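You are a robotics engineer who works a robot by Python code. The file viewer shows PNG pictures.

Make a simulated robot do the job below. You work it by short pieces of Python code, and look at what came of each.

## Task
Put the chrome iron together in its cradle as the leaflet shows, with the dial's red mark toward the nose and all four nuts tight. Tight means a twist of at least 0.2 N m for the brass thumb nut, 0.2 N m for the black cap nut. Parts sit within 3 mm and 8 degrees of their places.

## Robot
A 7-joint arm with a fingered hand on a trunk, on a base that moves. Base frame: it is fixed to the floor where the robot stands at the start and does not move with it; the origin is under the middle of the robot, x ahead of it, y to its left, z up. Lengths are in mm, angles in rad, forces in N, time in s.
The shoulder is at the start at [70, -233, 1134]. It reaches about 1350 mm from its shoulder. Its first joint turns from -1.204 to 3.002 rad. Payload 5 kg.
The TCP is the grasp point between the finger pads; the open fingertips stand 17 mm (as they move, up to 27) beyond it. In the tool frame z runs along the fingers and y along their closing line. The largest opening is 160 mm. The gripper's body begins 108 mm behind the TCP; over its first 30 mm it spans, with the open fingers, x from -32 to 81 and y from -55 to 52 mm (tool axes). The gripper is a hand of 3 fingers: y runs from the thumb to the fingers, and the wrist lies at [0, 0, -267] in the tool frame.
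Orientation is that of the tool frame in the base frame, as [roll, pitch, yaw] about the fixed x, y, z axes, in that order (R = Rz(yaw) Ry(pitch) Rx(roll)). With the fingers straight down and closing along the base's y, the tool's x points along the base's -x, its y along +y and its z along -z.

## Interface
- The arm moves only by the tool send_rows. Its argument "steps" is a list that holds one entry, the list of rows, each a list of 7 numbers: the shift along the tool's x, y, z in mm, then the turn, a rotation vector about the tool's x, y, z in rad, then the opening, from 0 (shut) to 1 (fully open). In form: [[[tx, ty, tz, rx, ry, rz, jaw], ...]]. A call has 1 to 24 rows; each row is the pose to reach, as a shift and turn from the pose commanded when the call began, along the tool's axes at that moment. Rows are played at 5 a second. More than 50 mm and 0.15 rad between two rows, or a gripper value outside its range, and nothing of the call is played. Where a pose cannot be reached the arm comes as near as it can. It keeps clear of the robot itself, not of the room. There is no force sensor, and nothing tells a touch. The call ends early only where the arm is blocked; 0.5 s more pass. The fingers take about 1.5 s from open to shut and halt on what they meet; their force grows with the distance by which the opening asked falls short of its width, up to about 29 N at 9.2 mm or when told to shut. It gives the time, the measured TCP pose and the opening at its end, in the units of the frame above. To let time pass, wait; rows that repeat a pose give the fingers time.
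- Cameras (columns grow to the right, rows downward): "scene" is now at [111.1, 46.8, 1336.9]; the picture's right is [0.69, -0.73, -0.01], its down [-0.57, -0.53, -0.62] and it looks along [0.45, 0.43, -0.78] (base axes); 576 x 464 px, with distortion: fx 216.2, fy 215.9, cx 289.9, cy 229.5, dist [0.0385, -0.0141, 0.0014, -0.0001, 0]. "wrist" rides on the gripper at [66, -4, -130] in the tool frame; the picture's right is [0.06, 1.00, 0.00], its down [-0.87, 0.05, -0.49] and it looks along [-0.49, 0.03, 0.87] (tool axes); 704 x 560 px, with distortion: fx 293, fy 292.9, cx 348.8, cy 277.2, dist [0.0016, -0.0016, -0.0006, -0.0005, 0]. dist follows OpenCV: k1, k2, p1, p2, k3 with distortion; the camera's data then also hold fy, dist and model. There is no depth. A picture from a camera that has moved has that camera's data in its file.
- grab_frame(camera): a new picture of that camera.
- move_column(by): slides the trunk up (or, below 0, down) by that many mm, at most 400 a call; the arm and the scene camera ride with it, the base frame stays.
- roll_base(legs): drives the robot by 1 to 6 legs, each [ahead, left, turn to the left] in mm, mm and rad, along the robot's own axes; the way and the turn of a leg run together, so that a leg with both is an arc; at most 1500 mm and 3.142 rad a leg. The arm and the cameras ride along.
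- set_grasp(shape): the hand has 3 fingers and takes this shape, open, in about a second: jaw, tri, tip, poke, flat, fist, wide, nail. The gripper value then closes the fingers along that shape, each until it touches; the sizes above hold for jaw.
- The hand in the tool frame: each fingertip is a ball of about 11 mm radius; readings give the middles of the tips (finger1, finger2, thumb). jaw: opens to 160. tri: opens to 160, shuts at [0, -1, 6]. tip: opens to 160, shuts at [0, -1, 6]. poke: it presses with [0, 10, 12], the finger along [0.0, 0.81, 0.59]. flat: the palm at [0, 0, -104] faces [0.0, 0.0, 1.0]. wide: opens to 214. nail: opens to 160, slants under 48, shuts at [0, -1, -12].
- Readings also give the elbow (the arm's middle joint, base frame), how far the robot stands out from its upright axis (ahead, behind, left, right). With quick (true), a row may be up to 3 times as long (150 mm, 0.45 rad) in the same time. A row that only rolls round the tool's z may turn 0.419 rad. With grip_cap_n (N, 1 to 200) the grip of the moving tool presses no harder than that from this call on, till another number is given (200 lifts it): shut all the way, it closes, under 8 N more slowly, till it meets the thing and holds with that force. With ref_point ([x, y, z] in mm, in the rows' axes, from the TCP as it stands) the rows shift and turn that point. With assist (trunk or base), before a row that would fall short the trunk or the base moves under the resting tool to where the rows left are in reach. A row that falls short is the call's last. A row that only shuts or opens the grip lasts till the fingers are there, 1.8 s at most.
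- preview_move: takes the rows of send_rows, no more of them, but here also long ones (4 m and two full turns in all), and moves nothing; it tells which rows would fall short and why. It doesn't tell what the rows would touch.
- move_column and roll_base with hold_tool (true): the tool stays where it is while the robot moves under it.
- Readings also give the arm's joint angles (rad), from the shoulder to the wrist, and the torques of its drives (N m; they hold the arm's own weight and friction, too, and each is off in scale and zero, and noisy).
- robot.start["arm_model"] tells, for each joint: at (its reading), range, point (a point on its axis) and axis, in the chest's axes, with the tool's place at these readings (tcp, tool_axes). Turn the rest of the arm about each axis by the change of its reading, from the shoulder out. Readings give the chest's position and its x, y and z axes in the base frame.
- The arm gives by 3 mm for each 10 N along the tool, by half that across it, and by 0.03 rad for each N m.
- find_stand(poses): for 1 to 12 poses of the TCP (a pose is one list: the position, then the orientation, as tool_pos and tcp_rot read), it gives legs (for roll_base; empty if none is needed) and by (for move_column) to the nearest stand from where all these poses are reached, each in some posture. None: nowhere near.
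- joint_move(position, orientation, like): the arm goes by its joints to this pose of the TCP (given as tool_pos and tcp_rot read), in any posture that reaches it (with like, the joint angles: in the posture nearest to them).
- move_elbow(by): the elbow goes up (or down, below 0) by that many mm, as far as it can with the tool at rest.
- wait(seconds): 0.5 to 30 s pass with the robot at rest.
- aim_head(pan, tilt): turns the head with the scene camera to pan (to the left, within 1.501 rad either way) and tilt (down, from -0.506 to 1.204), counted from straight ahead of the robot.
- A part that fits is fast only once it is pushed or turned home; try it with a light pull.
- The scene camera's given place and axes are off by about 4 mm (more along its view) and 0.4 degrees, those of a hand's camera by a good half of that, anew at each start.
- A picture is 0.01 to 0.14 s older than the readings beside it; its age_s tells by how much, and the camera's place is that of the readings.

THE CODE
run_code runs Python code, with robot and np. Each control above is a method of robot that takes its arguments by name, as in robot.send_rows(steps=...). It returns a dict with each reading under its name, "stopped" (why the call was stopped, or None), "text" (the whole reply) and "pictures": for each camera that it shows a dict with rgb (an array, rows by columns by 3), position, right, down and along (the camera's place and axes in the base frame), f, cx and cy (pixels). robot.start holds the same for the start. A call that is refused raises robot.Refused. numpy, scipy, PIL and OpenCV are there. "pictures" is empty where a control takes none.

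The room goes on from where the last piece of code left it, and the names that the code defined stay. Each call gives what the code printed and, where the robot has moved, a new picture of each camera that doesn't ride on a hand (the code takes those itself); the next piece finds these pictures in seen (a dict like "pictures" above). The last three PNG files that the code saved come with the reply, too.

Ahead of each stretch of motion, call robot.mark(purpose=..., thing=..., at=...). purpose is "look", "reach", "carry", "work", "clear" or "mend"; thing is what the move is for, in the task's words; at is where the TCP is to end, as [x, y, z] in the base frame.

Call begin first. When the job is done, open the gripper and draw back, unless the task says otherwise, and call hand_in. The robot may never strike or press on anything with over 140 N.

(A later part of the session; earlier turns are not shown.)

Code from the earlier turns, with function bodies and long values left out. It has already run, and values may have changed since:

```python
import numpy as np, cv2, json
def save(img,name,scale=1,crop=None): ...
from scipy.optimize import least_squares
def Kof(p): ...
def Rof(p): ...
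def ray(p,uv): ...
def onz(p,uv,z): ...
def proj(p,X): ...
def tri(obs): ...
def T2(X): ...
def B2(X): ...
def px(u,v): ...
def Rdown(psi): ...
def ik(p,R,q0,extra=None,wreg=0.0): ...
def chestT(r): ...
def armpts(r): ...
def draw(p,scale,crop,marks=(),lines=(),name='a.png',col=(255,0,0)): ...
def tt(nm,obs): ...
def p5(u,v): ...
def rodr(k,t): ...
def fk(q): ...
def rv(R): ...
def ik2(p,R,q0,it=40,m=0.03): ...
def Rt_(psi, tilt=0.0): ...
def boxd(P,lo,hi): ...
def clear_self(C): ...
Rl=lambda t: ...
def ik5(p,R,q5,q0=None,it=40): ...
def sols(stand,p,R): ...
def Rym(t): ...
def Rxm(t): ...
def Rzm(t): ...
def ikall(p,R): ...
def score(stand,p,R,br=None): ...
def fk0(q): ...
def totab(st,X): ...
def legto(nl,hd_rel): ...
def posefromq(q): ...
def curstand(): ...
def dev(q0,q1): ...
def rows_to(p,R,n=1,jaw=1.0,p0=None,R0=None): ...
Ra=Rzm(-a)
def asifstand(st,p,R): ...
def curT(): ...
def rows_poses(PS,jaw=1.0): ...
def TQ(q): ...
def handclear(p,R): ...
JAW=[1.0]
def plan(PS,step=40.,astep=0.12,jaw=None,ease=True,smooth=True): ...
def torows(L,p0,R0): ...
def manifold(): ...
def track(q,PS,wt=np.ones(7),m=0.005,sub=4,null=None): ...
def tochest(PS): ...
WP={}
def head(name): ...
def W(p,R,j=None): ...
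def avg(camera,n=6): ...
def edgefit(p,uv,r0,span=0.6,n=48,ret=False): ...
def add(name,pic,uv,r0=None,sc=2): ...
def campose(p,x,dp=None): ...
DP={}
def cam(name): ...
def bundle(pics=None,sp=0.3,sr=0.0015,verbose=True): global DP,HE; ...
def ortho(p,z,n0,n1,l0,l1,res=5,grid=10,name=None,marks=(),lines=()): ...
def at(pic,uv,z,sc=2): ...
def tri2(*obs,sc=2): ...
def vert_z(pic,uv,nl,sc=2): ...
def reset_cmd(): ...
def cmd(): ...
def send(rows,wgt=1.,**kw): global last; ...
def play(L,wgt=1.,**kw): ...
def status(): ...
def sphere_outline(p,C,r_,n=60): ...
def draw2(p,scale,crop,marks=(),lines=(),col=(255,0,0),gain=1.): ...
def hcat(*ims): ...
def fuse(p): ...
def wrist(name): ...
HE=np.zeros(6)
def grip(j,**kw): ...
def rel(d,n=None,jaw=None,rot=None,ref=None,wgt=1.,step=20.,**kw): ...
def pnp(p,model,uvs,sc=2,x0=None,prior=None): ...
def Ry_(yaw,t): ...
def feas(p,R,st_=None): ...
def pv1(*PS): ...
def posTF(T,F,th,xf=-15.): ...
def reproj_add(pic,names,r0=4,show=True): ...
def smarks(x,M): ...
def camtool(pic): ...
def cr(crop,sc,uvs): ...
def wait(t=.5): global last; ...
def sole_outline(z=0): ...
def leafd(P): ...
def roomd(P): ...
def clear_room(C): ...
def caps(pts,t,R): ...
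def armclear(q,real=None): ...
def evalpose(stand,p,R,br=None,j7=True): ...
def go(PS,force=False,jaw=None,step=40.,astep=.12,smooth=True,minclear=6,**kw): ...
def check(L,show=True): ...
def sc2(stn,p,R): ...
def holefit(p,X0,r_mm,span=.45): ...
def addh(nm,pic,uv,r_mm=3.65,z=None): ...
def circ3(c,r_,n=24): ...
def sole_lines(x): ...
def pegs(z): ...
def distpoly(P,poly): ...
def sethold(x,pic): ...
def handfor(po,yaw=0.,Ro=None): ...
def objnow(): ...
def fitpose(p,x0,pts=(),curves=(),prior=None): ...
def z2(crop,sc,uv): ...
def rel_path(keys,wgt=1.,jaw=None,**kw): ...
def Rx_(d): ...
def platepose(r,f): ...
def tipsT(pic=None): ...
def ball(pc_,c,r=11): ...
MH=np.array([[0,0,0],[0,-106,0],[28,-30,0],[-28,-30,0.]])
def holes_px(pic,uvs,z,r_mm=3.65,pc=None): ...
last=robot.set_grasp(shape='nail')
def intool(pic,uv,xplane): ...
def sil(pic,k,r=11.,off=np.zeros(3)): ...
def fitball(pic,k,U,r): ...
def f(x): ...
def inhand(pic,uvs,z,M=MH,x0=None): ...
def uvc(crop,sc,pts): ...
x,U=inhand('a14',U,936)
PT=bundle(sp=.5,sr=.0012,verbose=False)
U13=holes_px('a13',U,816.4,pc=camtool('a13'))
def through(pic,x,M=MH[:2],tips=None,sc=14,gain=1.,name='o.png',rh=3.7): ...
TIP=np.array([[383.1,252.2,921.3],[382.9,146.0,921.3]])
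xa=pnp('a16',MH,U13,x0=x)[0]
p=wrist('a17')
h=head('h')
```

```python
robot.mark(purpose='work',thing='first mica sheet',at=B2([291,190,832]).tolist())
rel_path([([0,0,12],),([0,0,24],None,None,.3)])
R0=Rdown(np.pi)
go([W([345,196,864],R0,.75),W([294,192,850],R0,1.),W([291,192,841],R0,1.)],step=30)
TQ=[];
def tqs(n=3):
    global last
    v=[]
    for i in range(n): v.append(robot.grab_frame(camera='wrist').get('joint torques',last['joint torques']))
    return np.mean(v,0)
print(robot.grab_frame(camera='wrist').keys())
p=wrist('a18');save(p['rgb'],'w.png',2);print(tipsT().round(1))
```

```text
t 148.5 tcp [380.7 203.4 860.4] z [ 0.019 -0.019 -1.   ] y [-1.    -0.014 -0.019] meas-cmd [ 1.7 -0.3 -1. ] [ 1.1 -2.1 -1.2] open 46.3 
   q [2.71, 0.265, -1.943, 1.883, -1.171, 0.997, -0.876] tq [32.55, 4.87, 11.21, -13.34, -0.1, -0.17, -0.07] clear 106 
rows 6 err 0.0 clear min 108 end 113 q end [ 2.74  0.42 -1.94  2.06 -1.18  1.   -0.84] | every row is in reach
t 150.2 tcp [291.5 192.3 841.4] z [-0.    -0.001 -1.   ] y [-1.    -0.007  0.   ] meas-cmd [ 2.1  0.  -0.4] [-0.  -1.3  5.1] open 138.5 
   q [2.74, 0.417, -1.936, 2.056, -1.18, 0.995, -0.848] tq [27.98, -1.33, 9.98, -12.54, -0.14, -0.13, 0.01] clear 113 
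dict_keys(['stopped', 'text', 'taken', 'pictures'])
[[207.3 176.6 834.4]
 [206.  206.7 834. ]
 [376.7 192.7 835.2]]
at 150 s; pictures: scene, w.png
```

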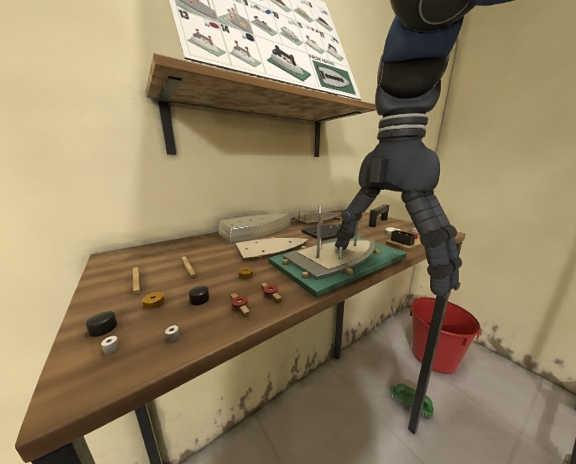

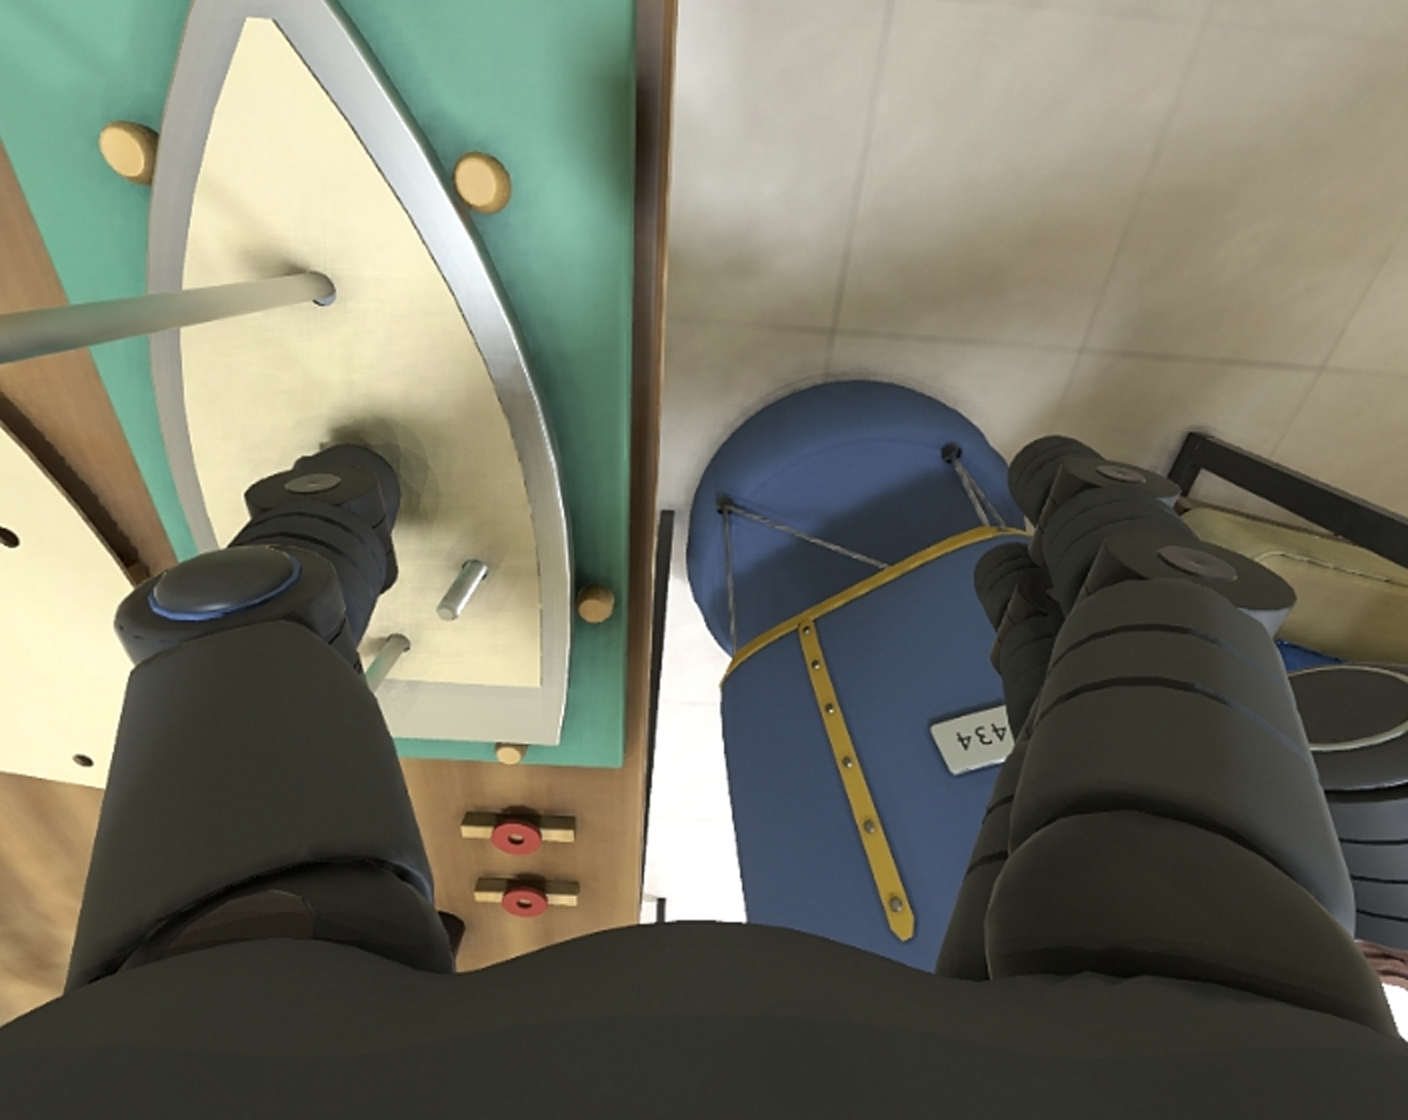

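```python
def wrench_J():
    q=np.array(last['joint angles']);t,R,pts,ax=fk(q);return t,R,np.array(pts),np.array(ax)
def Jpoint(ptool):
    t,R,pts,ax=wrench_J();P=t+R@np.array(ptool);c,Rc=chestT(last)
    return np.array([Ra.T@Rc@np.cross(ax[i],P-pts[i]) for i in range(7)])/1000.
tq0=np.array(last['joint torques'])
rel_path([([0,0,-6],),([0,0,-10.5],)]);tq1=np.array(last['joint torques']);print(last['fingertips']);wrist('a19')
rel_path([([0,-3,0],),([0,-6,0],),([0,-9,0],)]);tq2=np.array(last['joint torques']);print(last['fingertips']);wrist('a20')
J=Jpoint([0,-91,16]);wg=np.array([1,1,1,1,7,7,7.])
for tq in(tq1,tq2): print(np.linalg.lstsq(J*wg[:,None],-(tq-tq0)*wg,rcond=None)[0].round(1))
print(J.round(2))
save(np.hstack([draw2(WP[k],4,(100,110,260,330)) for k in('a19','a20')]),'w.png')
```

```text
t 151.3 tcp [290.9 192.1 834.7] z [ 0.014 -0.002 -1.   ] y [-1.    -0.008 -0.014] meas-cmd [ 1.3 -0.1  3.2] [ -0.6 -15.2   5.7] open 159.5 
   q [2.726, 0.429, -1.925, 2.073, -1.169, 0.972, -0.827] tq [25.26, -3.27, 10.97, -11.22, 0.01, 0.02, -0.01] clear 107 
[[14.3, 91.2, 6.9], [-15.5, 90.8, 6.1], [-0.2, -92.0, 3.9]]
t 152.4 tcp [290.2 184.5 832.8] z [ 0.018  0.    -1.   ] y [-1.    -0.017 -0.018] meas-cmd [0.5 1.3 1.2] [  1.6 -19.   14.6] open 160.0 
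   q [2.724, 0.436, -1.937, 2.068, -1.173, 0.969, -0.853] tq [26.49, -3.59, 8.7, -11.18, -0.79, -0.22, 0.23] clear 105 
[[14.3, 91.2, 6.9], [-15.5, 90.8, 6.1], [0.3, -94.0, 3.5]]
[-1.2 -0.6  3.9]
[0.1 1.7 3.8]
[[-0.05  0.07  0.49]
 [-0.15 -0.26  0.26]
 [ 0.13  0.44  0.31]
 [-0.37  0.19 -0.47]
 [ 0.19  0.25  0.04]
 [-0.19  0.21 -0.06]
 [ 0.   -0.09  0.  ]]
at 152 s; pictures: scene, w.png
```

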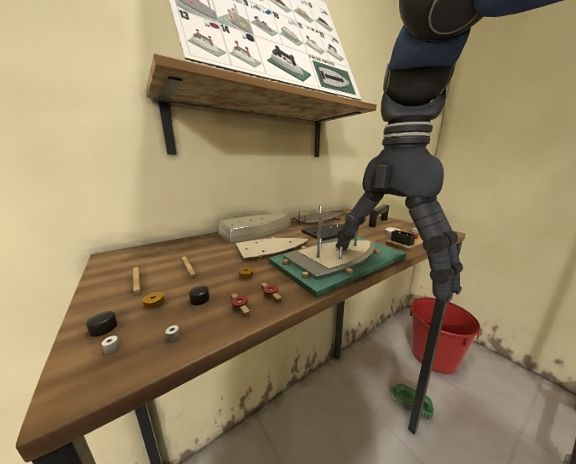

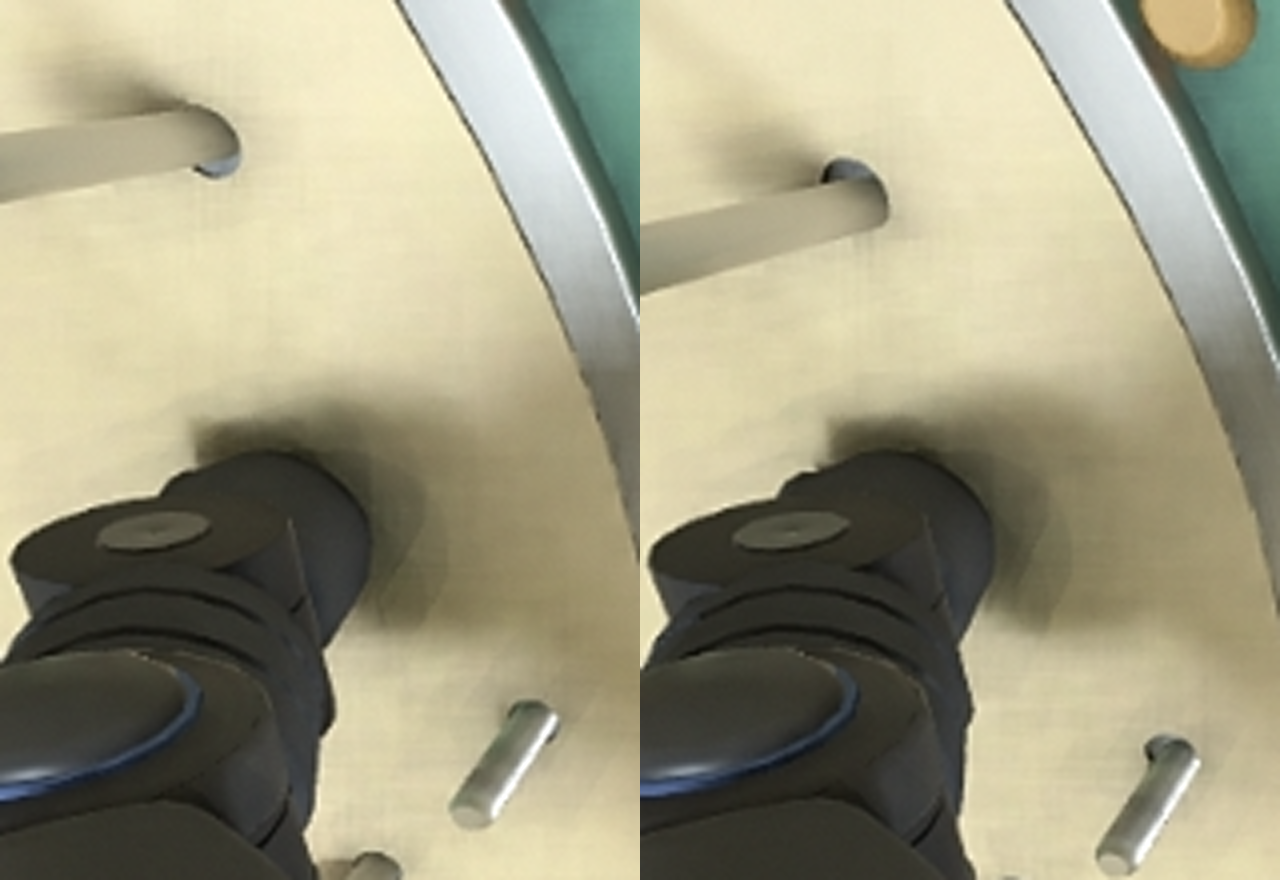

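```python
v=[]
for i in range(3):
    wait(.5);v.append(last['joint torques'])
status();print(np.linalg.lstsq(J*wg[:,None],-(np.mean(v,0)-tq0)*wg,rcond=None)[0].round(1))
p=wrist('a21')
save(np.hstack([draw2(WP[k],6,(130,120,230,260)) for k in('a20','a21')]),'w.png')
```

```text
152.9 opening 160.0 tips [[14.3, 91.2, 6.9], [-15.5, 90.8, 6.1], [0.4, -93.5, 3.9]] tq [26.23, -2.1, 8.67, -10.36, -0.68, 0.01, 0.19] [290.3 184.3 833. ]
153.5 opening 160.0 tips [[14.3, 91.2, 6.9], [-15.5, 90.8, 6.1], [0.4, -93.5, 3.9]] tq [26.04, -2.4, 8.89, -10.61, -0.65, 0.16, -0.07] [290.5 184.2 833. ]
154.0 opening 159.9 tips [[14.3, 91.2, 6.9], [-15.5, 90.8, 6.1], [-0.6, -91.7, 4.6]] tq [26.16, -3.17, 7.9, -9.85, -0.98, 0.4, 0.07] [290.5 183.7 833.5]
t 154.0 tcp [290.5 183.7 833.5] z [ 0.019  0.    -1.   ] y [-1.    -0.014 -0.019] meas-cmd [0.8 0.5 1.9] [  1.6 -20.   11.6] open 159.9 
   q [2.724, 0.436, -1.937, 2.068, -1.173, 0.965, -0.848] tq [26.16, -3.17, 7.9, -9.85, -0.98, 0.4, 0.07] clear 106 
[1.3 0.8 4.1]
at 154 s; pictures: scene, w.png
```

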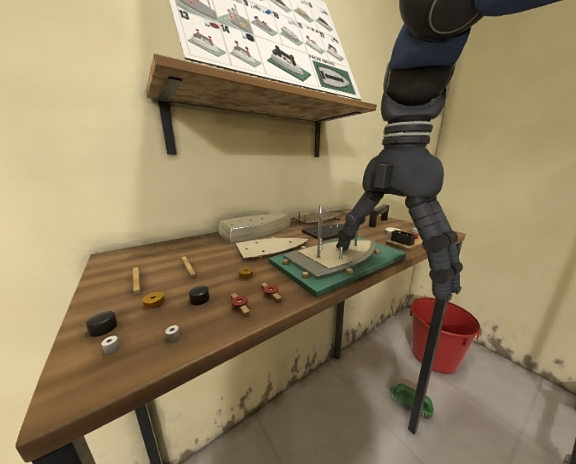

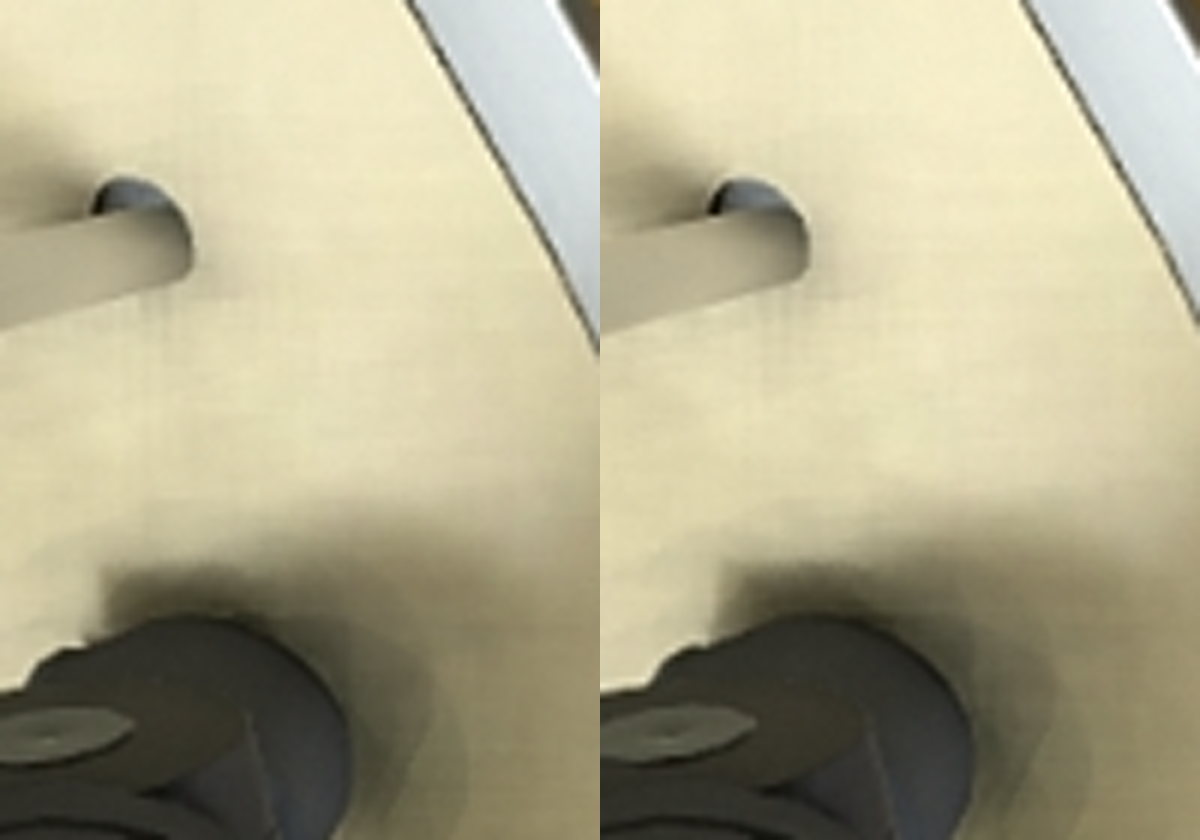

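```python
for i in range(4):
    wait(.5);print('   F',np.linalg.lstsq(J*wg[:,None],-(np.array(last['joint torques'])-tq0)*wg,rcond=None)[0].round(1))
status();p=wrist('a22')
def shift(a_,b_,crop):
    x0,y0,x1,y1=crop;A=cv2.cvtColor(WP[a_]['rgb'],cv2.COLOR_RGB2GRAY).astype(np.float32)[y0:y1,x0:x1];B=cv2.cvtColor(WP[b_]['rgb'],cv2.COLOR_RGB2GRAY).astype(np.float32)[y0:y1,x0:x1]
    w_=np.eye(2,3,dtype=np.float32);cv2.findTransformECC(A,B,w_,cv2.MOTION_TRANSLATION,(3,100,1e-6),None,3);return w_[:,2].round(2)
for a_,b_ in(('a20','a21'),('a21','a22')):print(a_,b_,'stud',shift(a_,b_,(140,140,190,185)),'thumb',shift(a_,b_,(125,215,205,270)))
```

```text
154.5 opening 159.6 tips [[14.3, 91.2, 6.9], [-15.5, 90.8, 6.1], [-0.6, -91.7, 4.6]] tq [27.16, -3.36, 8.58, -9.85, -0.96, 0.4, -0.04] [290.5 183.7 833.5]
   F [2.5 0.6 3.6]
155.1 opening 159.9 tips [[14.3, 91.2, 6.9], [-15.5, 90.8, 6.1], [-0.6, -91.7, 4.6]] tq [25.99, -2.59, 8.59, -8.42, -0.87, 0.27, 0.13] [290.4 183.7 833.8]
   F [1.5 0.9 5.3]
155.6 opening 159.8 tips [[14.3, 91.2, 6.9], [-15.5, 90.8, 6.1], [-0.6, -91.7, 4.6]] tq [26.88, -3.84, 9.62, -9.56, -1.0, 0.47, 0.15] [290.5 183.7 833.6]
   F [2.7 0.6 3.8]
156.1 opening 159.8 tips [[14.3, 91.2, 6.9], [-15.5, 90.8, 6.1], [-0.6, -91.7, 4.6]] tq [25.98, -3.04, 8.88, -9.68, -0.91, 0.47, 0.17] [290.5 183.7 833.7]
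   F [2.3 0.6 4.5]
t 156.1 tcp [290.5 183.7 833.7] z [ 0.02  0.   -1.  ] y [-1.    -0.012 -0.02 ] meas-cmd [0.8 0.5 2.1] [  1.6 -21.    9.6] open 159.8 
   q [2.724, 0.436, -1.937, 2.068, -1.173, 0.965, -0.848] tq [25.98, -3.04, 8.88, -9.68, -0.91, 0.47, 0.17] clear 106 
a20 a21 stud [2.62 0.15] thumb [ 3.61 -0.17]
a21 a22 stud [0.56 0.36] thumb [1.22 0.02]
at 156 s; pictures: scene
```

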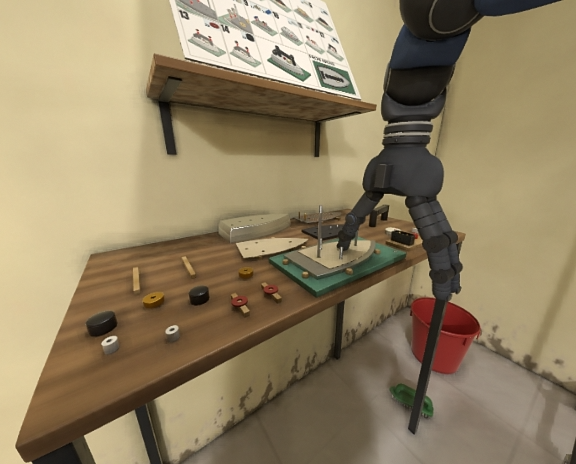

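```python
print(curstand())
for nm,p_,R_ in [('el grip',[656,-10,812],Rt_(np.pi/2,-.5)),('el appr',[620,-10,890],Rt_(np.pi/2,-.5)),('el mid',[480,60,900],Rt_(np.pi/2,-.5)),('over',[385,192,930],Rt_(np.pi/2,-.5)),('seat',[385,192,830],Rt_(np.pi/2,-.5)),('top el',[656,-10,812],Rl(.5))]:
    print(nm,feas(np.array(p_,float),R_))
print(robot.start['arm_model'])
```

```text
(np.float64(3.456022548603869), np.float64(599.884510475261), np.float64(-0.9114731726113973), np.float64(737.1))
el grip n28 best 0.32 q[ 2.44  0.18 -2.22  1.46 -0.62  0.66  0.68] room 16 self 98
el appr n28 best -0.20 q[ 2.13  0.28 -1.48  1.3  -1.43  0.37  0.26] room -10 self 118
el mid n18 best 0.45 q[ 2.51  0.49 -1.87  1.78 -1.02  0.61  0.63] room 130 self 137
over n9 best 0.33 q[ 2.55  0.57 -1.62  2.02 -1.14  0.64  0.86] room 226 self 148
seat n7 best 0.33 q[ 2.41  0.6  -1.58  2.18 -1.12  0.46  0.94] room 201 self 152
top el n28 best 0.32 q[ 2.44  0.18 -2.22  1.46 -0.62  0.66 -2.46] room 16 self 98
{'at': [-0.59481, 2.55987, 0.7182, 1.49906, -1.46224, 0.76899, 0.61174], 'range': [[-1.15192, 2.96706], [-0.40143, 2.56563], [-2.56563, 2.56563], [0.03491, 2.51327], [-1.46608, 1.46608], [-2.00713, 2.00713], [-3.00197, 3.00197]], 'point': [[65.3, -140.5, 1.4], [65.3, -228.5, 1.8], [143.7, -320.6, 119.1], [357.8, -514.7, 388.2], [737.0, -321.0, 384.5], [775.4, -375.0, 317.5], [776.0, -375.3, 262.5]], 'axis': [[0.0, -1.0, 0.0042], [-0.8305, 0.0023, 0.557], [0.4654, -0.5466, 0.6962], [-0.3161, 0.6321, 0.7075], [0.4049, -0.5845, 0.7031], [0.8187, 0.5742, 0.0059], [0.011, -0.0054, -0.9999]], 'slides': [False, False, False, False, False, False, False], 'tcp': [778.4, -376.4, 50.8], 'tool_axes': [[-0.9999, 0.0001, -0.011], [0.0001, 1.0, -0.0054], [0.011, -0.0054, -0.9999]]}
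at 156 s; pictures: none, as the robot has not moved
```

```python
RE=Rt_(np.pi/2,-.6)
robot.mark(purpose='clear',thing='first mica sheet',at=B2([280,184,870]).tolist())
rel([-12,0,38],n=2,grip_cap_n=200)
last=robot.set_grasp(shape='wide');JAW[0]=1.;print(last['fingertips'],last['opening'])
robot.mark(purpose='reach',thing='heating element',at=B2([656,-10,808]).tolist())
L=plan([W([262,175,925],Rt_(np.pi-.1,-.05)),W([330,90,965],Rt_(np.pi*.75,-.3)),W([480,5,925],Rt_(np.pi/2+.1,-.6)),W([585,-10,872],RE)])
check(L)
for p_,R_,j_ in L:
    p_=T2(p_);R_=Ra.T@R_;print(p_.round(0),(p_+R_@[0,-119,-12]).round(0),(p_+R_@[15,118,-12]).round(0),(p_+R_@[81,0,-108]).round(0))
```

```text
t 156.9 tcp [277.3 182.3 868.7] z [ 0.002  0.002 -1.   ] y [-1.    -0.006 -0.002] meas-cmd [-0.5 -0.8 -0.7] [ 3.3 -2.7  3.4] open 159.8 
   q [2.787, 0.426, -1.965, 2.025, -1.22, 1.042, -0.925] tq [27.51, -2.36, 11.61, -13.18, -0.27, 0.02, 0.11] clear 141 
[[14.4, 118.3, -11.5], [-14.8, 116.5, -11.4], [0.2, -118.5, -15.2]] 213.1
rows 18 err 0.0 clear min 50 end 50 q end [ 2.31  0.41 -1.79  1.57 -1.02  0.47  0.5 ] | every row is in reach
[270. 181. 892.] [389. 177. 904.] [152. 169. 903.] [268.  98. 998.]
[262. 175. 925.] [380. 162. 937.] [143. 171. 936.] [ 253.   89. 1029.]
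[262. 165. 937.] [378. 139. 950.] [144. 174. 946.] [ 242.   77. 1037.]
[269. 152. 947.] [381. 113. 961.] [152. 174. 954.] [ 237.   63. 1043.]
[280. 137. 954.] [387.  85. 969.] [166. 171. 961.] [ 237.   49. 1047.]
[295. 121. 960.] [395.  57. 974.] [185. 168. 966.] [ 240.   35. 1048.]
[311. 106. 964.] [403.  31. 977.] [207. 164. 970.] [ 245.   23. 1048.]
[327.  92. 965.] [411.   7. 977.] [230. 161. 972.] [ 252.   14. 1045.]
[345.  79. 964.] [418. -15. 977.] [255. 158. 969.] [ 258.    8. 1039.]
[365.  66. 961.] [427. -36. 974.] [284. 154. 964.] [ 268.    3. 1030.]
[387.  51. 955.] [437. -57. 969.] [316. 147. 957.] [ 281.   -2. 1019.]
[412.  37. 948.] [450. -76. 961.] [352. 140. 948.] [ 298.   -6. 1006.]
[439.  23. 939.] [463. -93. 952.] [390. 132. 940.] [318.  -8. 991.]
[466.  11. 930.] [ 478. -108.  941.] [429. 124. 931.] [341.  -8. 976.]
[495.   0. 919.] [ 499. -119.  929.] [467. 116. 920.] [368. -10. 962.]
[529.  -6. 903.] [ 528. -125.  913.] [504. 111. 904.] [401. -12. 946.]
[566.  -9. 883.] [ 561. -128.  892.] [545. 109. 884.] [438. -11. 926.]
[585. -10. 872.] [ 578. -129.  882.] [566. 108. 873.] [457. -10. 915.]
at 158 s; pictures: scene
```

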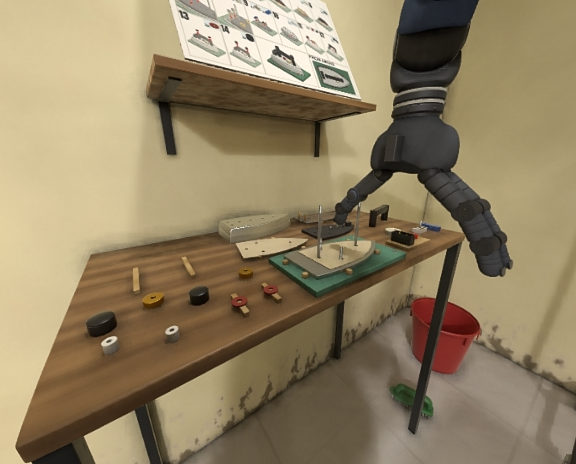

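```python
go([W([260,178,932],Rt_(np.pi-.08,-.04)),W([330,85,972],Rt_(np.pi*.75,-.3)),W([480,0,933],Rt_(np.pi/2+.1,-.6)),W([590,-10,868],RE)])
p=wrist('e1');save(p['rgb'][::-1,::-1],'w.png',2)
```

```text
rows 19 err 0.0 clear min 48 end 48 q end [ 2.3   0.4  -1.79  1.57 -1.02  0.47  0.5 ] | every row is in reach
t 162.1 tcp [590.6  -7.4 870.6] z [ 0.562  0.005 -0.827] y [0.    1.    0.006] meas-cmd [0.  1.8 1.8] [7.8 0.5 3.2] open 213.6 
   q [2.309, 0.401, -1.792, 1.567, -1.016, 0.469, 0.51] tq [48.15, 0.47, 19.05, -9.11, 1.63, -0.56, 0.0] clear 47
at 162 s; pictures: scene, w.png
```

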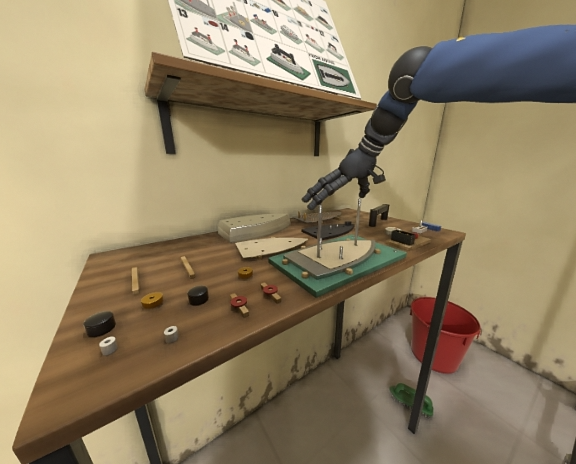

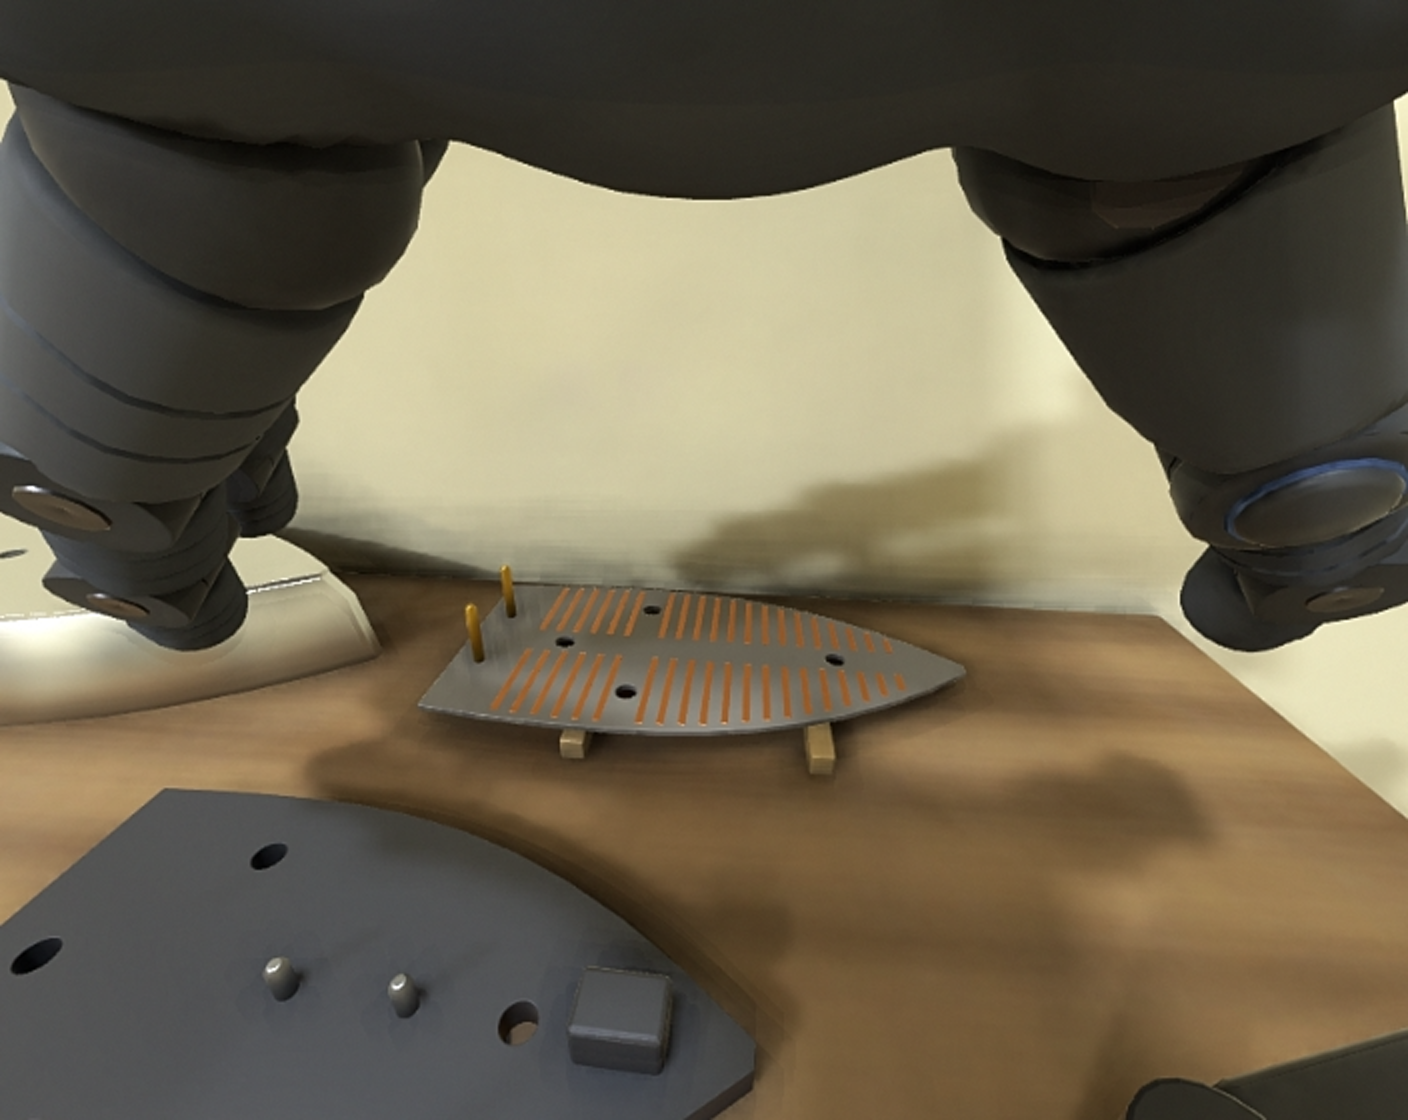

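```python
def fl(x,y): return (1407-x,1119-y)
PT['el_a']=np.array([682,20,810.]);PT['pp_f']=np.array([526,22,807.7])
for nm,uv in dict(el_r=(565,641),el_f=(835,660),el_a=(652,609),el_b=(626,691),pp_r=(37,955),pp_a=(268,856),pp_f=(518,1023)).items():
    X,r_,e=addh(nm,'e1',fl(*uv),3.8);print(nm,X.round(1),(X-PT[nm]).round(2),round(r_,2),round(e,2))
PT=bundle(sp=.5,sr=.0012,verbose=False);print(DP['e1'],HE)
for k in PT:
    if k[:2] in('el','pp'):print(k,PT[k].round(2))
p=cam('e1')
def flip(im): return np.ascontiguousarray(im[::-1,::-1])
save(np.hstack([flip(draw2(p,8,(420,180,510,290),gain=1.3)),flip(draw2(p,8,(210,160,310,270),gain=1.3))]),'o.png')
ortho('e1',810,590,720,-120,100,res=6,name='o2.png');
ortho('s1',810,590,720,-120,100,res=6,name='o3.png');
```

```text
el_r [654.3  52.4 810.8] [-0.13  1.44  0.  ] 3.39 0.28
el_f [654.6 -54.4 809.8] [1.5  0.73 0.  ] 3.67 0.14
el_a [684.   21.7 810. ] [1.99 1.68 0.  ] 3.69 0.28
el_b [627.1  23.  810.2] [0.79 1.71 0.  ] 3.7 0.13
pp_r [530.1 132.3 808. ] [-0.05  2.09  0.  ] 3.77 0.05
pp_a [556.5 100.5 808.4] [-0.1   1.46  0.  ] 3.74 0.08
pp_f [525.4  25.9 807.7] [-0.61  3.94  0.  ] 3.86 0.08
[ 0.381 -0.161 -0.537 -0.     0.    -0.   ] [-0.366  1.592 -2.165 -0.004  0.003 -0.003]
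pp_r [530.24 130.72 808.19]
pp_a [556.7   99.41 808.39]
pp_b [501.16 102.   807.51]
pp_f [525.32  24.9  808.46]
el_r [654.22  51.44 810.82]
el_a [682.17  20.68 810.75]
el_b [625.86  21.98 810.87]
el_f [652.71 -54.37 810.54]
at 162 s; pictures: o.png, o2.png, o3.png
```

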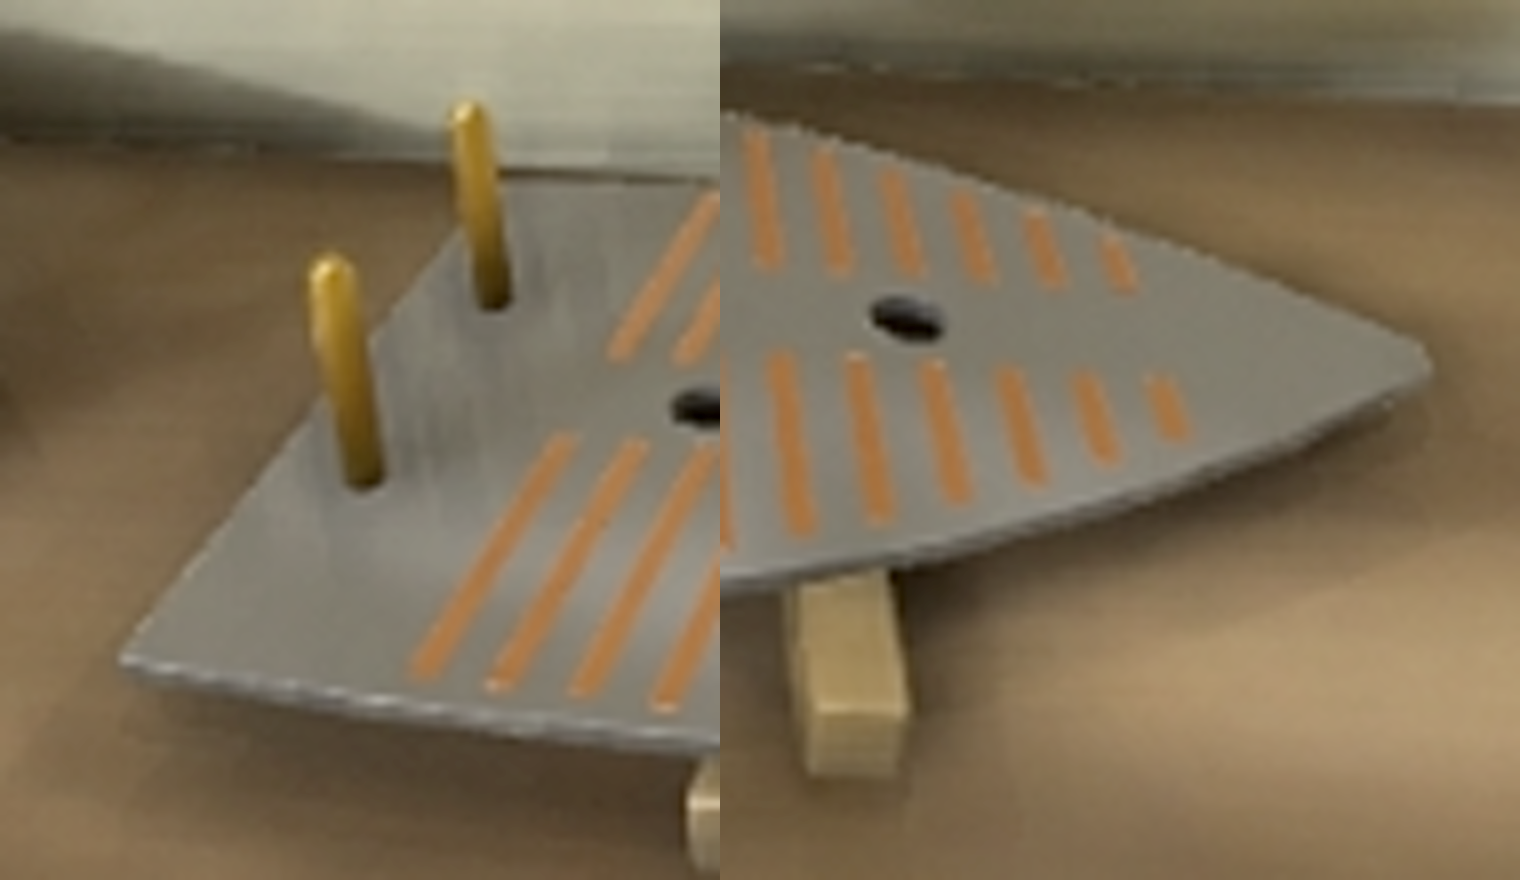

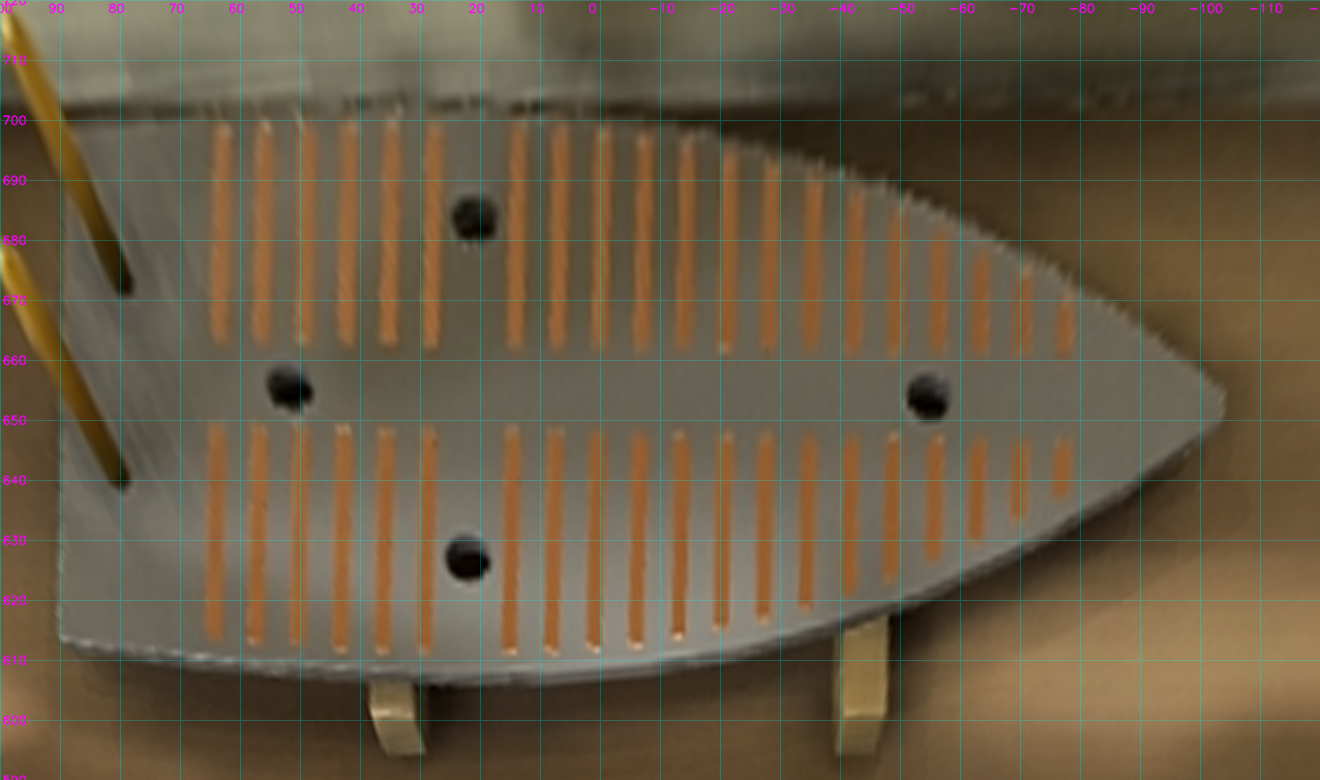

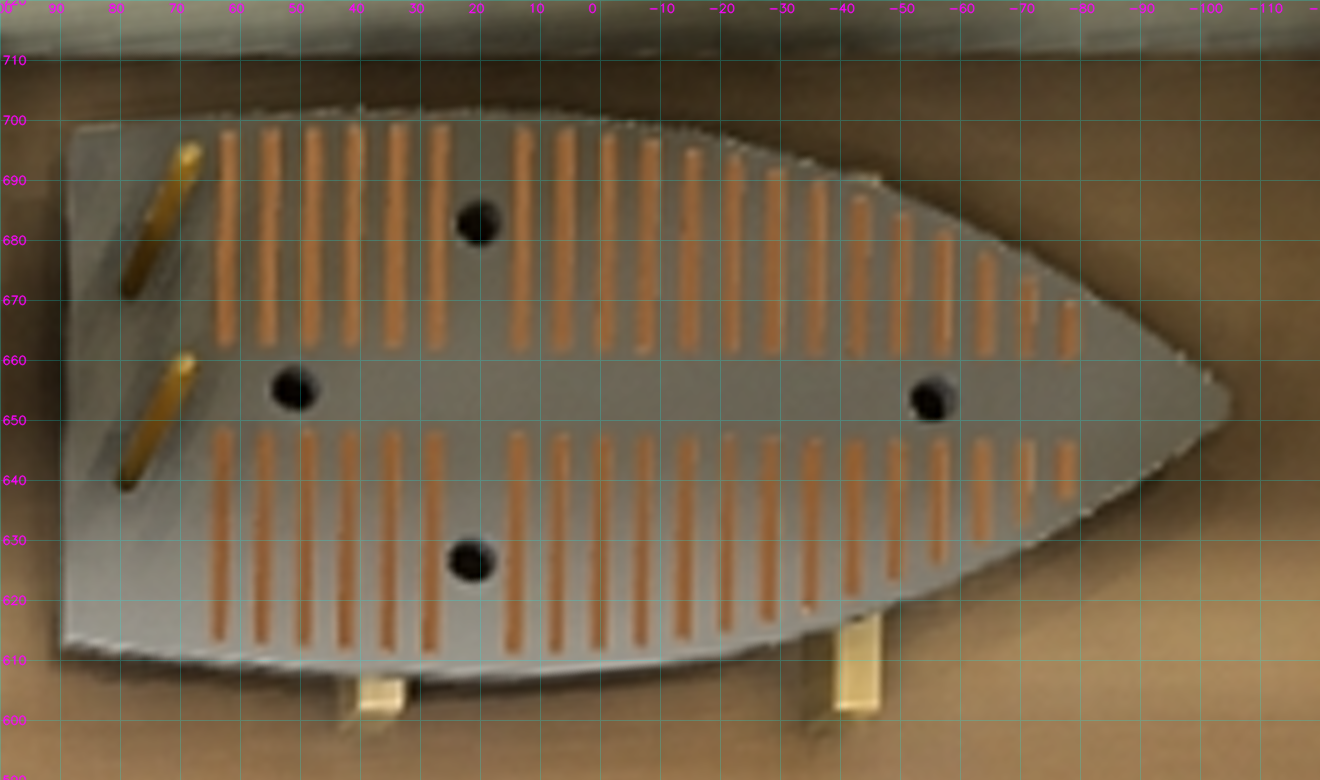

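```python
def unflip(crop,sc,X,Y): return np.array([crop[2]-(X+.5)/sc-.5,crop[3]-(Y+.5)/sc-.5])
cp=(420,180,510,290);p=cam('e1')
for nm,top,base in(('near',(330,262),(364,478)),('far',(467,107),(493,300))):
    b=T2(onz(p,unflip(cp,8,*base),810.75));d=T2(np.array(ray(p,unflip(cp,8,*top))).reshape(3));o=T2(p['position']);s_=((b-o)[:2]@d[:2])/(d[:2]@d[:2]);print(nm,b.round(1),(o+s_*d).round(1))
print('nose',T2(onz(p,unflip((210,160,310,270),8,1428-720,356),810.75)).round(1),'corner',T2(onz(p,unflip(cp,8,120,658),810.75)).round(1))
RE2=Rzm(.03)@Rt_(np.pi/2,-.6)
print(RE2[:,1])
go([W([640,-9,838],RE2,.87)]);wait(.5) 
p=wrist('e2');save(flip(p['rgb']),'w.png',2);print(tipsT().round(1))
```

```text
near [639.5  79.8 810.8] [639.6  79.6 834. ]
far [671.9  79.3 810.8] [671.9  79.3 833.6]
nose [ 651.6 -103.6  810.8] corner [612.9  89.5 810.8]
[0.03 1.   0.  ]
rows 3 err 0.0 clear min 29 end 29 q end [ 2.26  0.33 -1.81  1.51 -0.99  0.41  0.53] | every row is in reach
t 163.1 tcp [640.2  -9.7 837.3] z [ 0.563 -0.021 -0.826] y [ 0.031  1.    -0.005] meas-cmd [0.1 1.1 0.9] [3.5 1.9 2.4] open 190.5 
   q [2.257, 0.33, -1.803, 1.51, -0.997, 0.407, 0.531] tq [51.96, 2.47, 17.59, -8.89, 1.68, -0.6, -0.09] clear 29 
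163.6 opening 181.8 tips [[15.1, 102.7, -2.0], [-15.3, 103.5, -3.0], [0.0, -103.7, -3.4]] tq [51.21, 2.06, 19.55, -9.01, 1.61, -0.72, -0.04] [640.3  -9.5 837.4]
[[ 629.8   93.6  830.1]
 [ 654.4   93.7  848. ]
 [ 635.2 -113.1  840.7]]
at 164 s; pictures: scene, w.png
```

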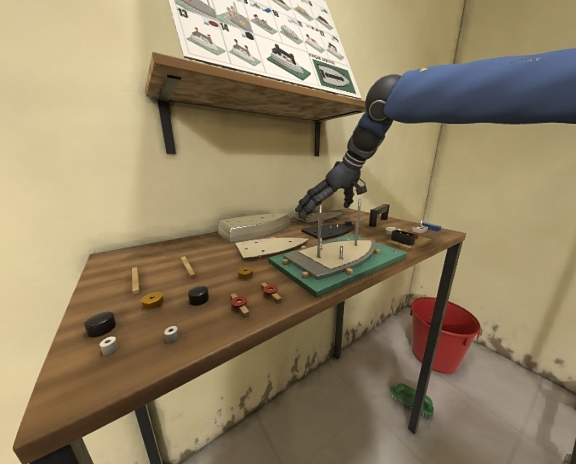

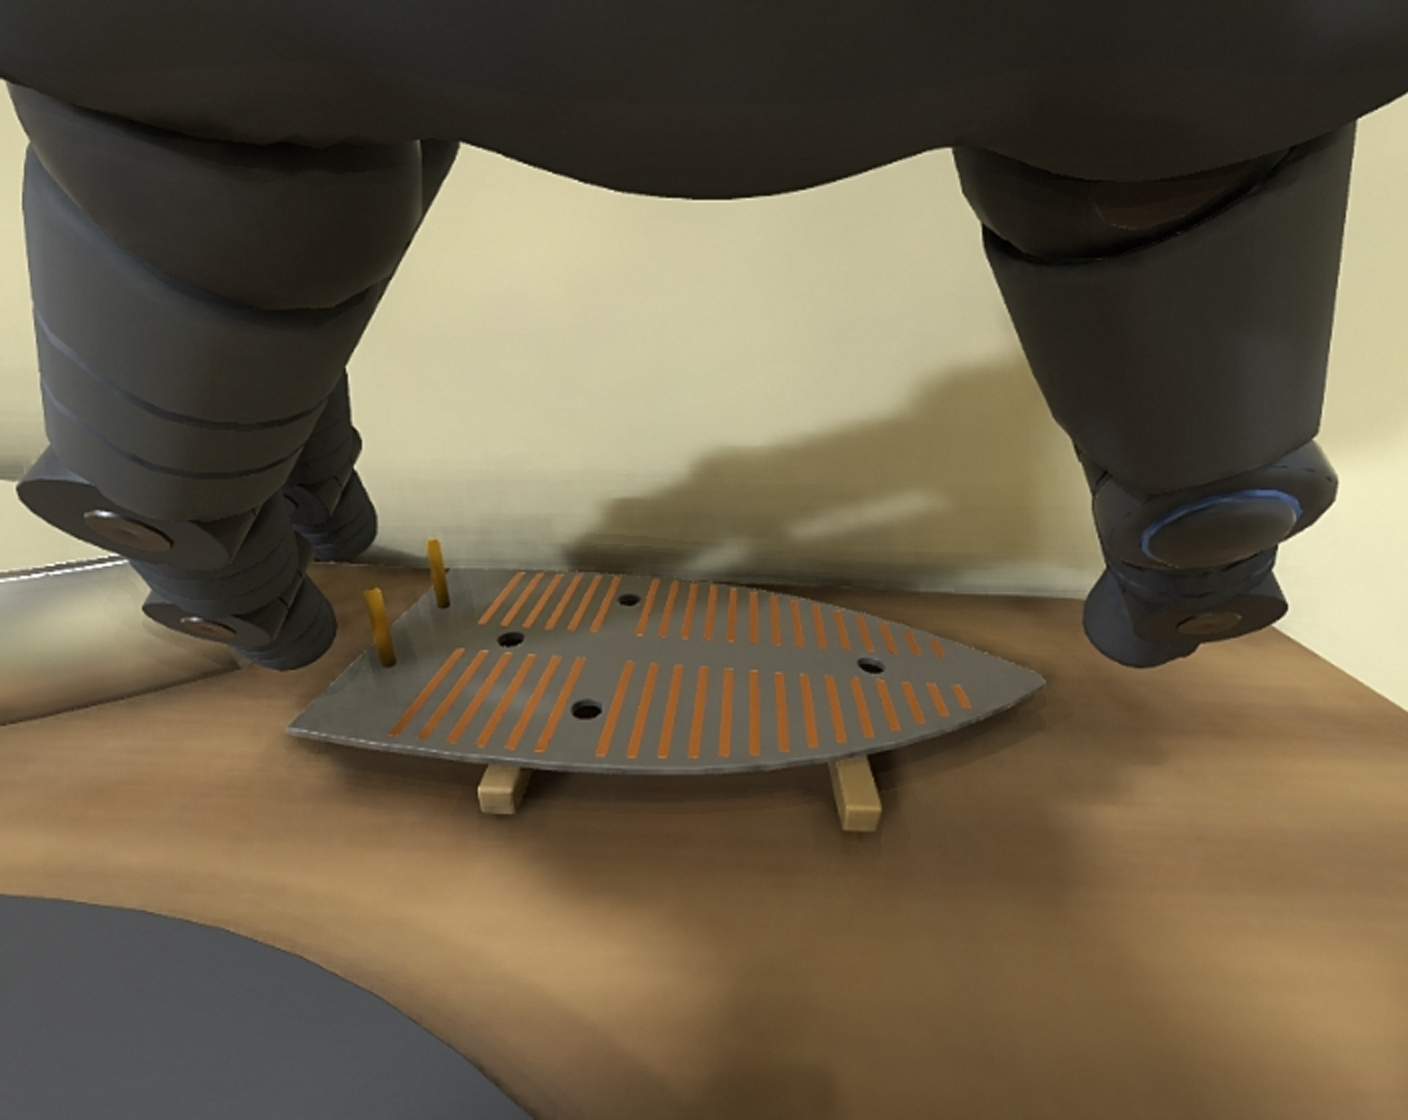

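```python
ME=np.array([[0,0,0],[0,-106,0],[28,-30,0],[-28,-30,0.]])
pc=camtool('e2');Ue=holes_px('e2',[fl(511,639),fl(871,665),fl(629,600),fl(586,709)],810.7,3.7,pc=pc)
xe,e=pnp(pc,ME,Ue,x0=np.r_[654,51,810.7,0,0,-.014],prior=lambda x:x[3:5]/.004);print(xe.round(3),e)
Pe=lambda m:T2(smarks(xe,[m])[0])
tT=Pe([0,-155.3-11.8,1.5]);tF1=Pe([-11.7,38.3+10.3,.3]);tF2=Pe([16,28+1.8+10.3,13])
TT=np.array([[0,-107.9,-6.4],[15,107.9,-5.5],[-15,99.2,-.4]])
def f(x):
    R=cv2.Rodrigues(x[3:])[0]@RE2;P=TT@R.T+x[:3]
    return np.r_[P[0]-tT,P[1,1:]-tF1[1:],P[2,0]-tF2[0],(R[0,2]-np.sin(.6))*100]
o=least_squares(f,np.r_[656,-8,810,0,0,0]);pg=o.x[:3];Rg=cv2.Rodrigues(o.x[3:])[0]@RE2;print(pg.round(1),o.x[3:].round(3),o.fun.round(2),(TT@Rg.T+pg).round(1))
robot.mark(purpose='reach',thing='heating element',at=B2(pg).tolist())
p0=T2(curT()[0])
go([W((p0+pg)/2+[2,0,4],Rg,.955),W(pg+[0,0,3],Rg,.95),W(pg,Rg,.95)],step=10);wait(.5)
p=wrist('e3');save(flip(p['rgb']),'w.png',2);print(tipsT().round(1))
```

```text
[657.659  49.491 810.824  -0.     -0.     -0.043] 0.16973347057222554
[658.8  -9.8 811.1] [ 0.037 -0.    -0.014] [ 0.   -0.15  0.    0.15 -0.   -0.   -0.  ] [[ 650.4 -117.6  812.4]
 [ 648.2   98.7  811.1]
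 [ 675.4   88.3  823.5]]
rows 5 err 0.0 clear min 27 end 31 q end [ 2.21  0.31 -1.8   1.49 -0.97  0.4   0.55] | every row is in reach
t 165.2 tcp [657.8  -9.9 810.2] z [ 0.569  0.004 -0.822] y [0.044 0.998 0.035] meas-cmd [-0.8  1.1  0.1] [ 1.5 -3.3  2.3] open 202.7 
   q [2.218, 0.314, -1.81, 1.494, -0.963, 0.398, 0.559] tq [53.01, 2.73, 19.15, -9.18, 1.65, -0.49, -0.05] clear 31 
165.7 opening 202.7 tips [[15.6, 112.4, -7.4], [-15.9, 112.4, -8.4], [-0.6, -114.1, -9.8]] tq [53.56, 2.36, 18.92, -9.9, 1.67, -0.49, -0.07] [658.   -9.9 810. ]
[[ 645.9  103.1  811.2]
 [ 671.2  101.4  829.9]
 [ 647.9 -123.9  814.4]]
at 166 s; pictures: scene, w.png
```

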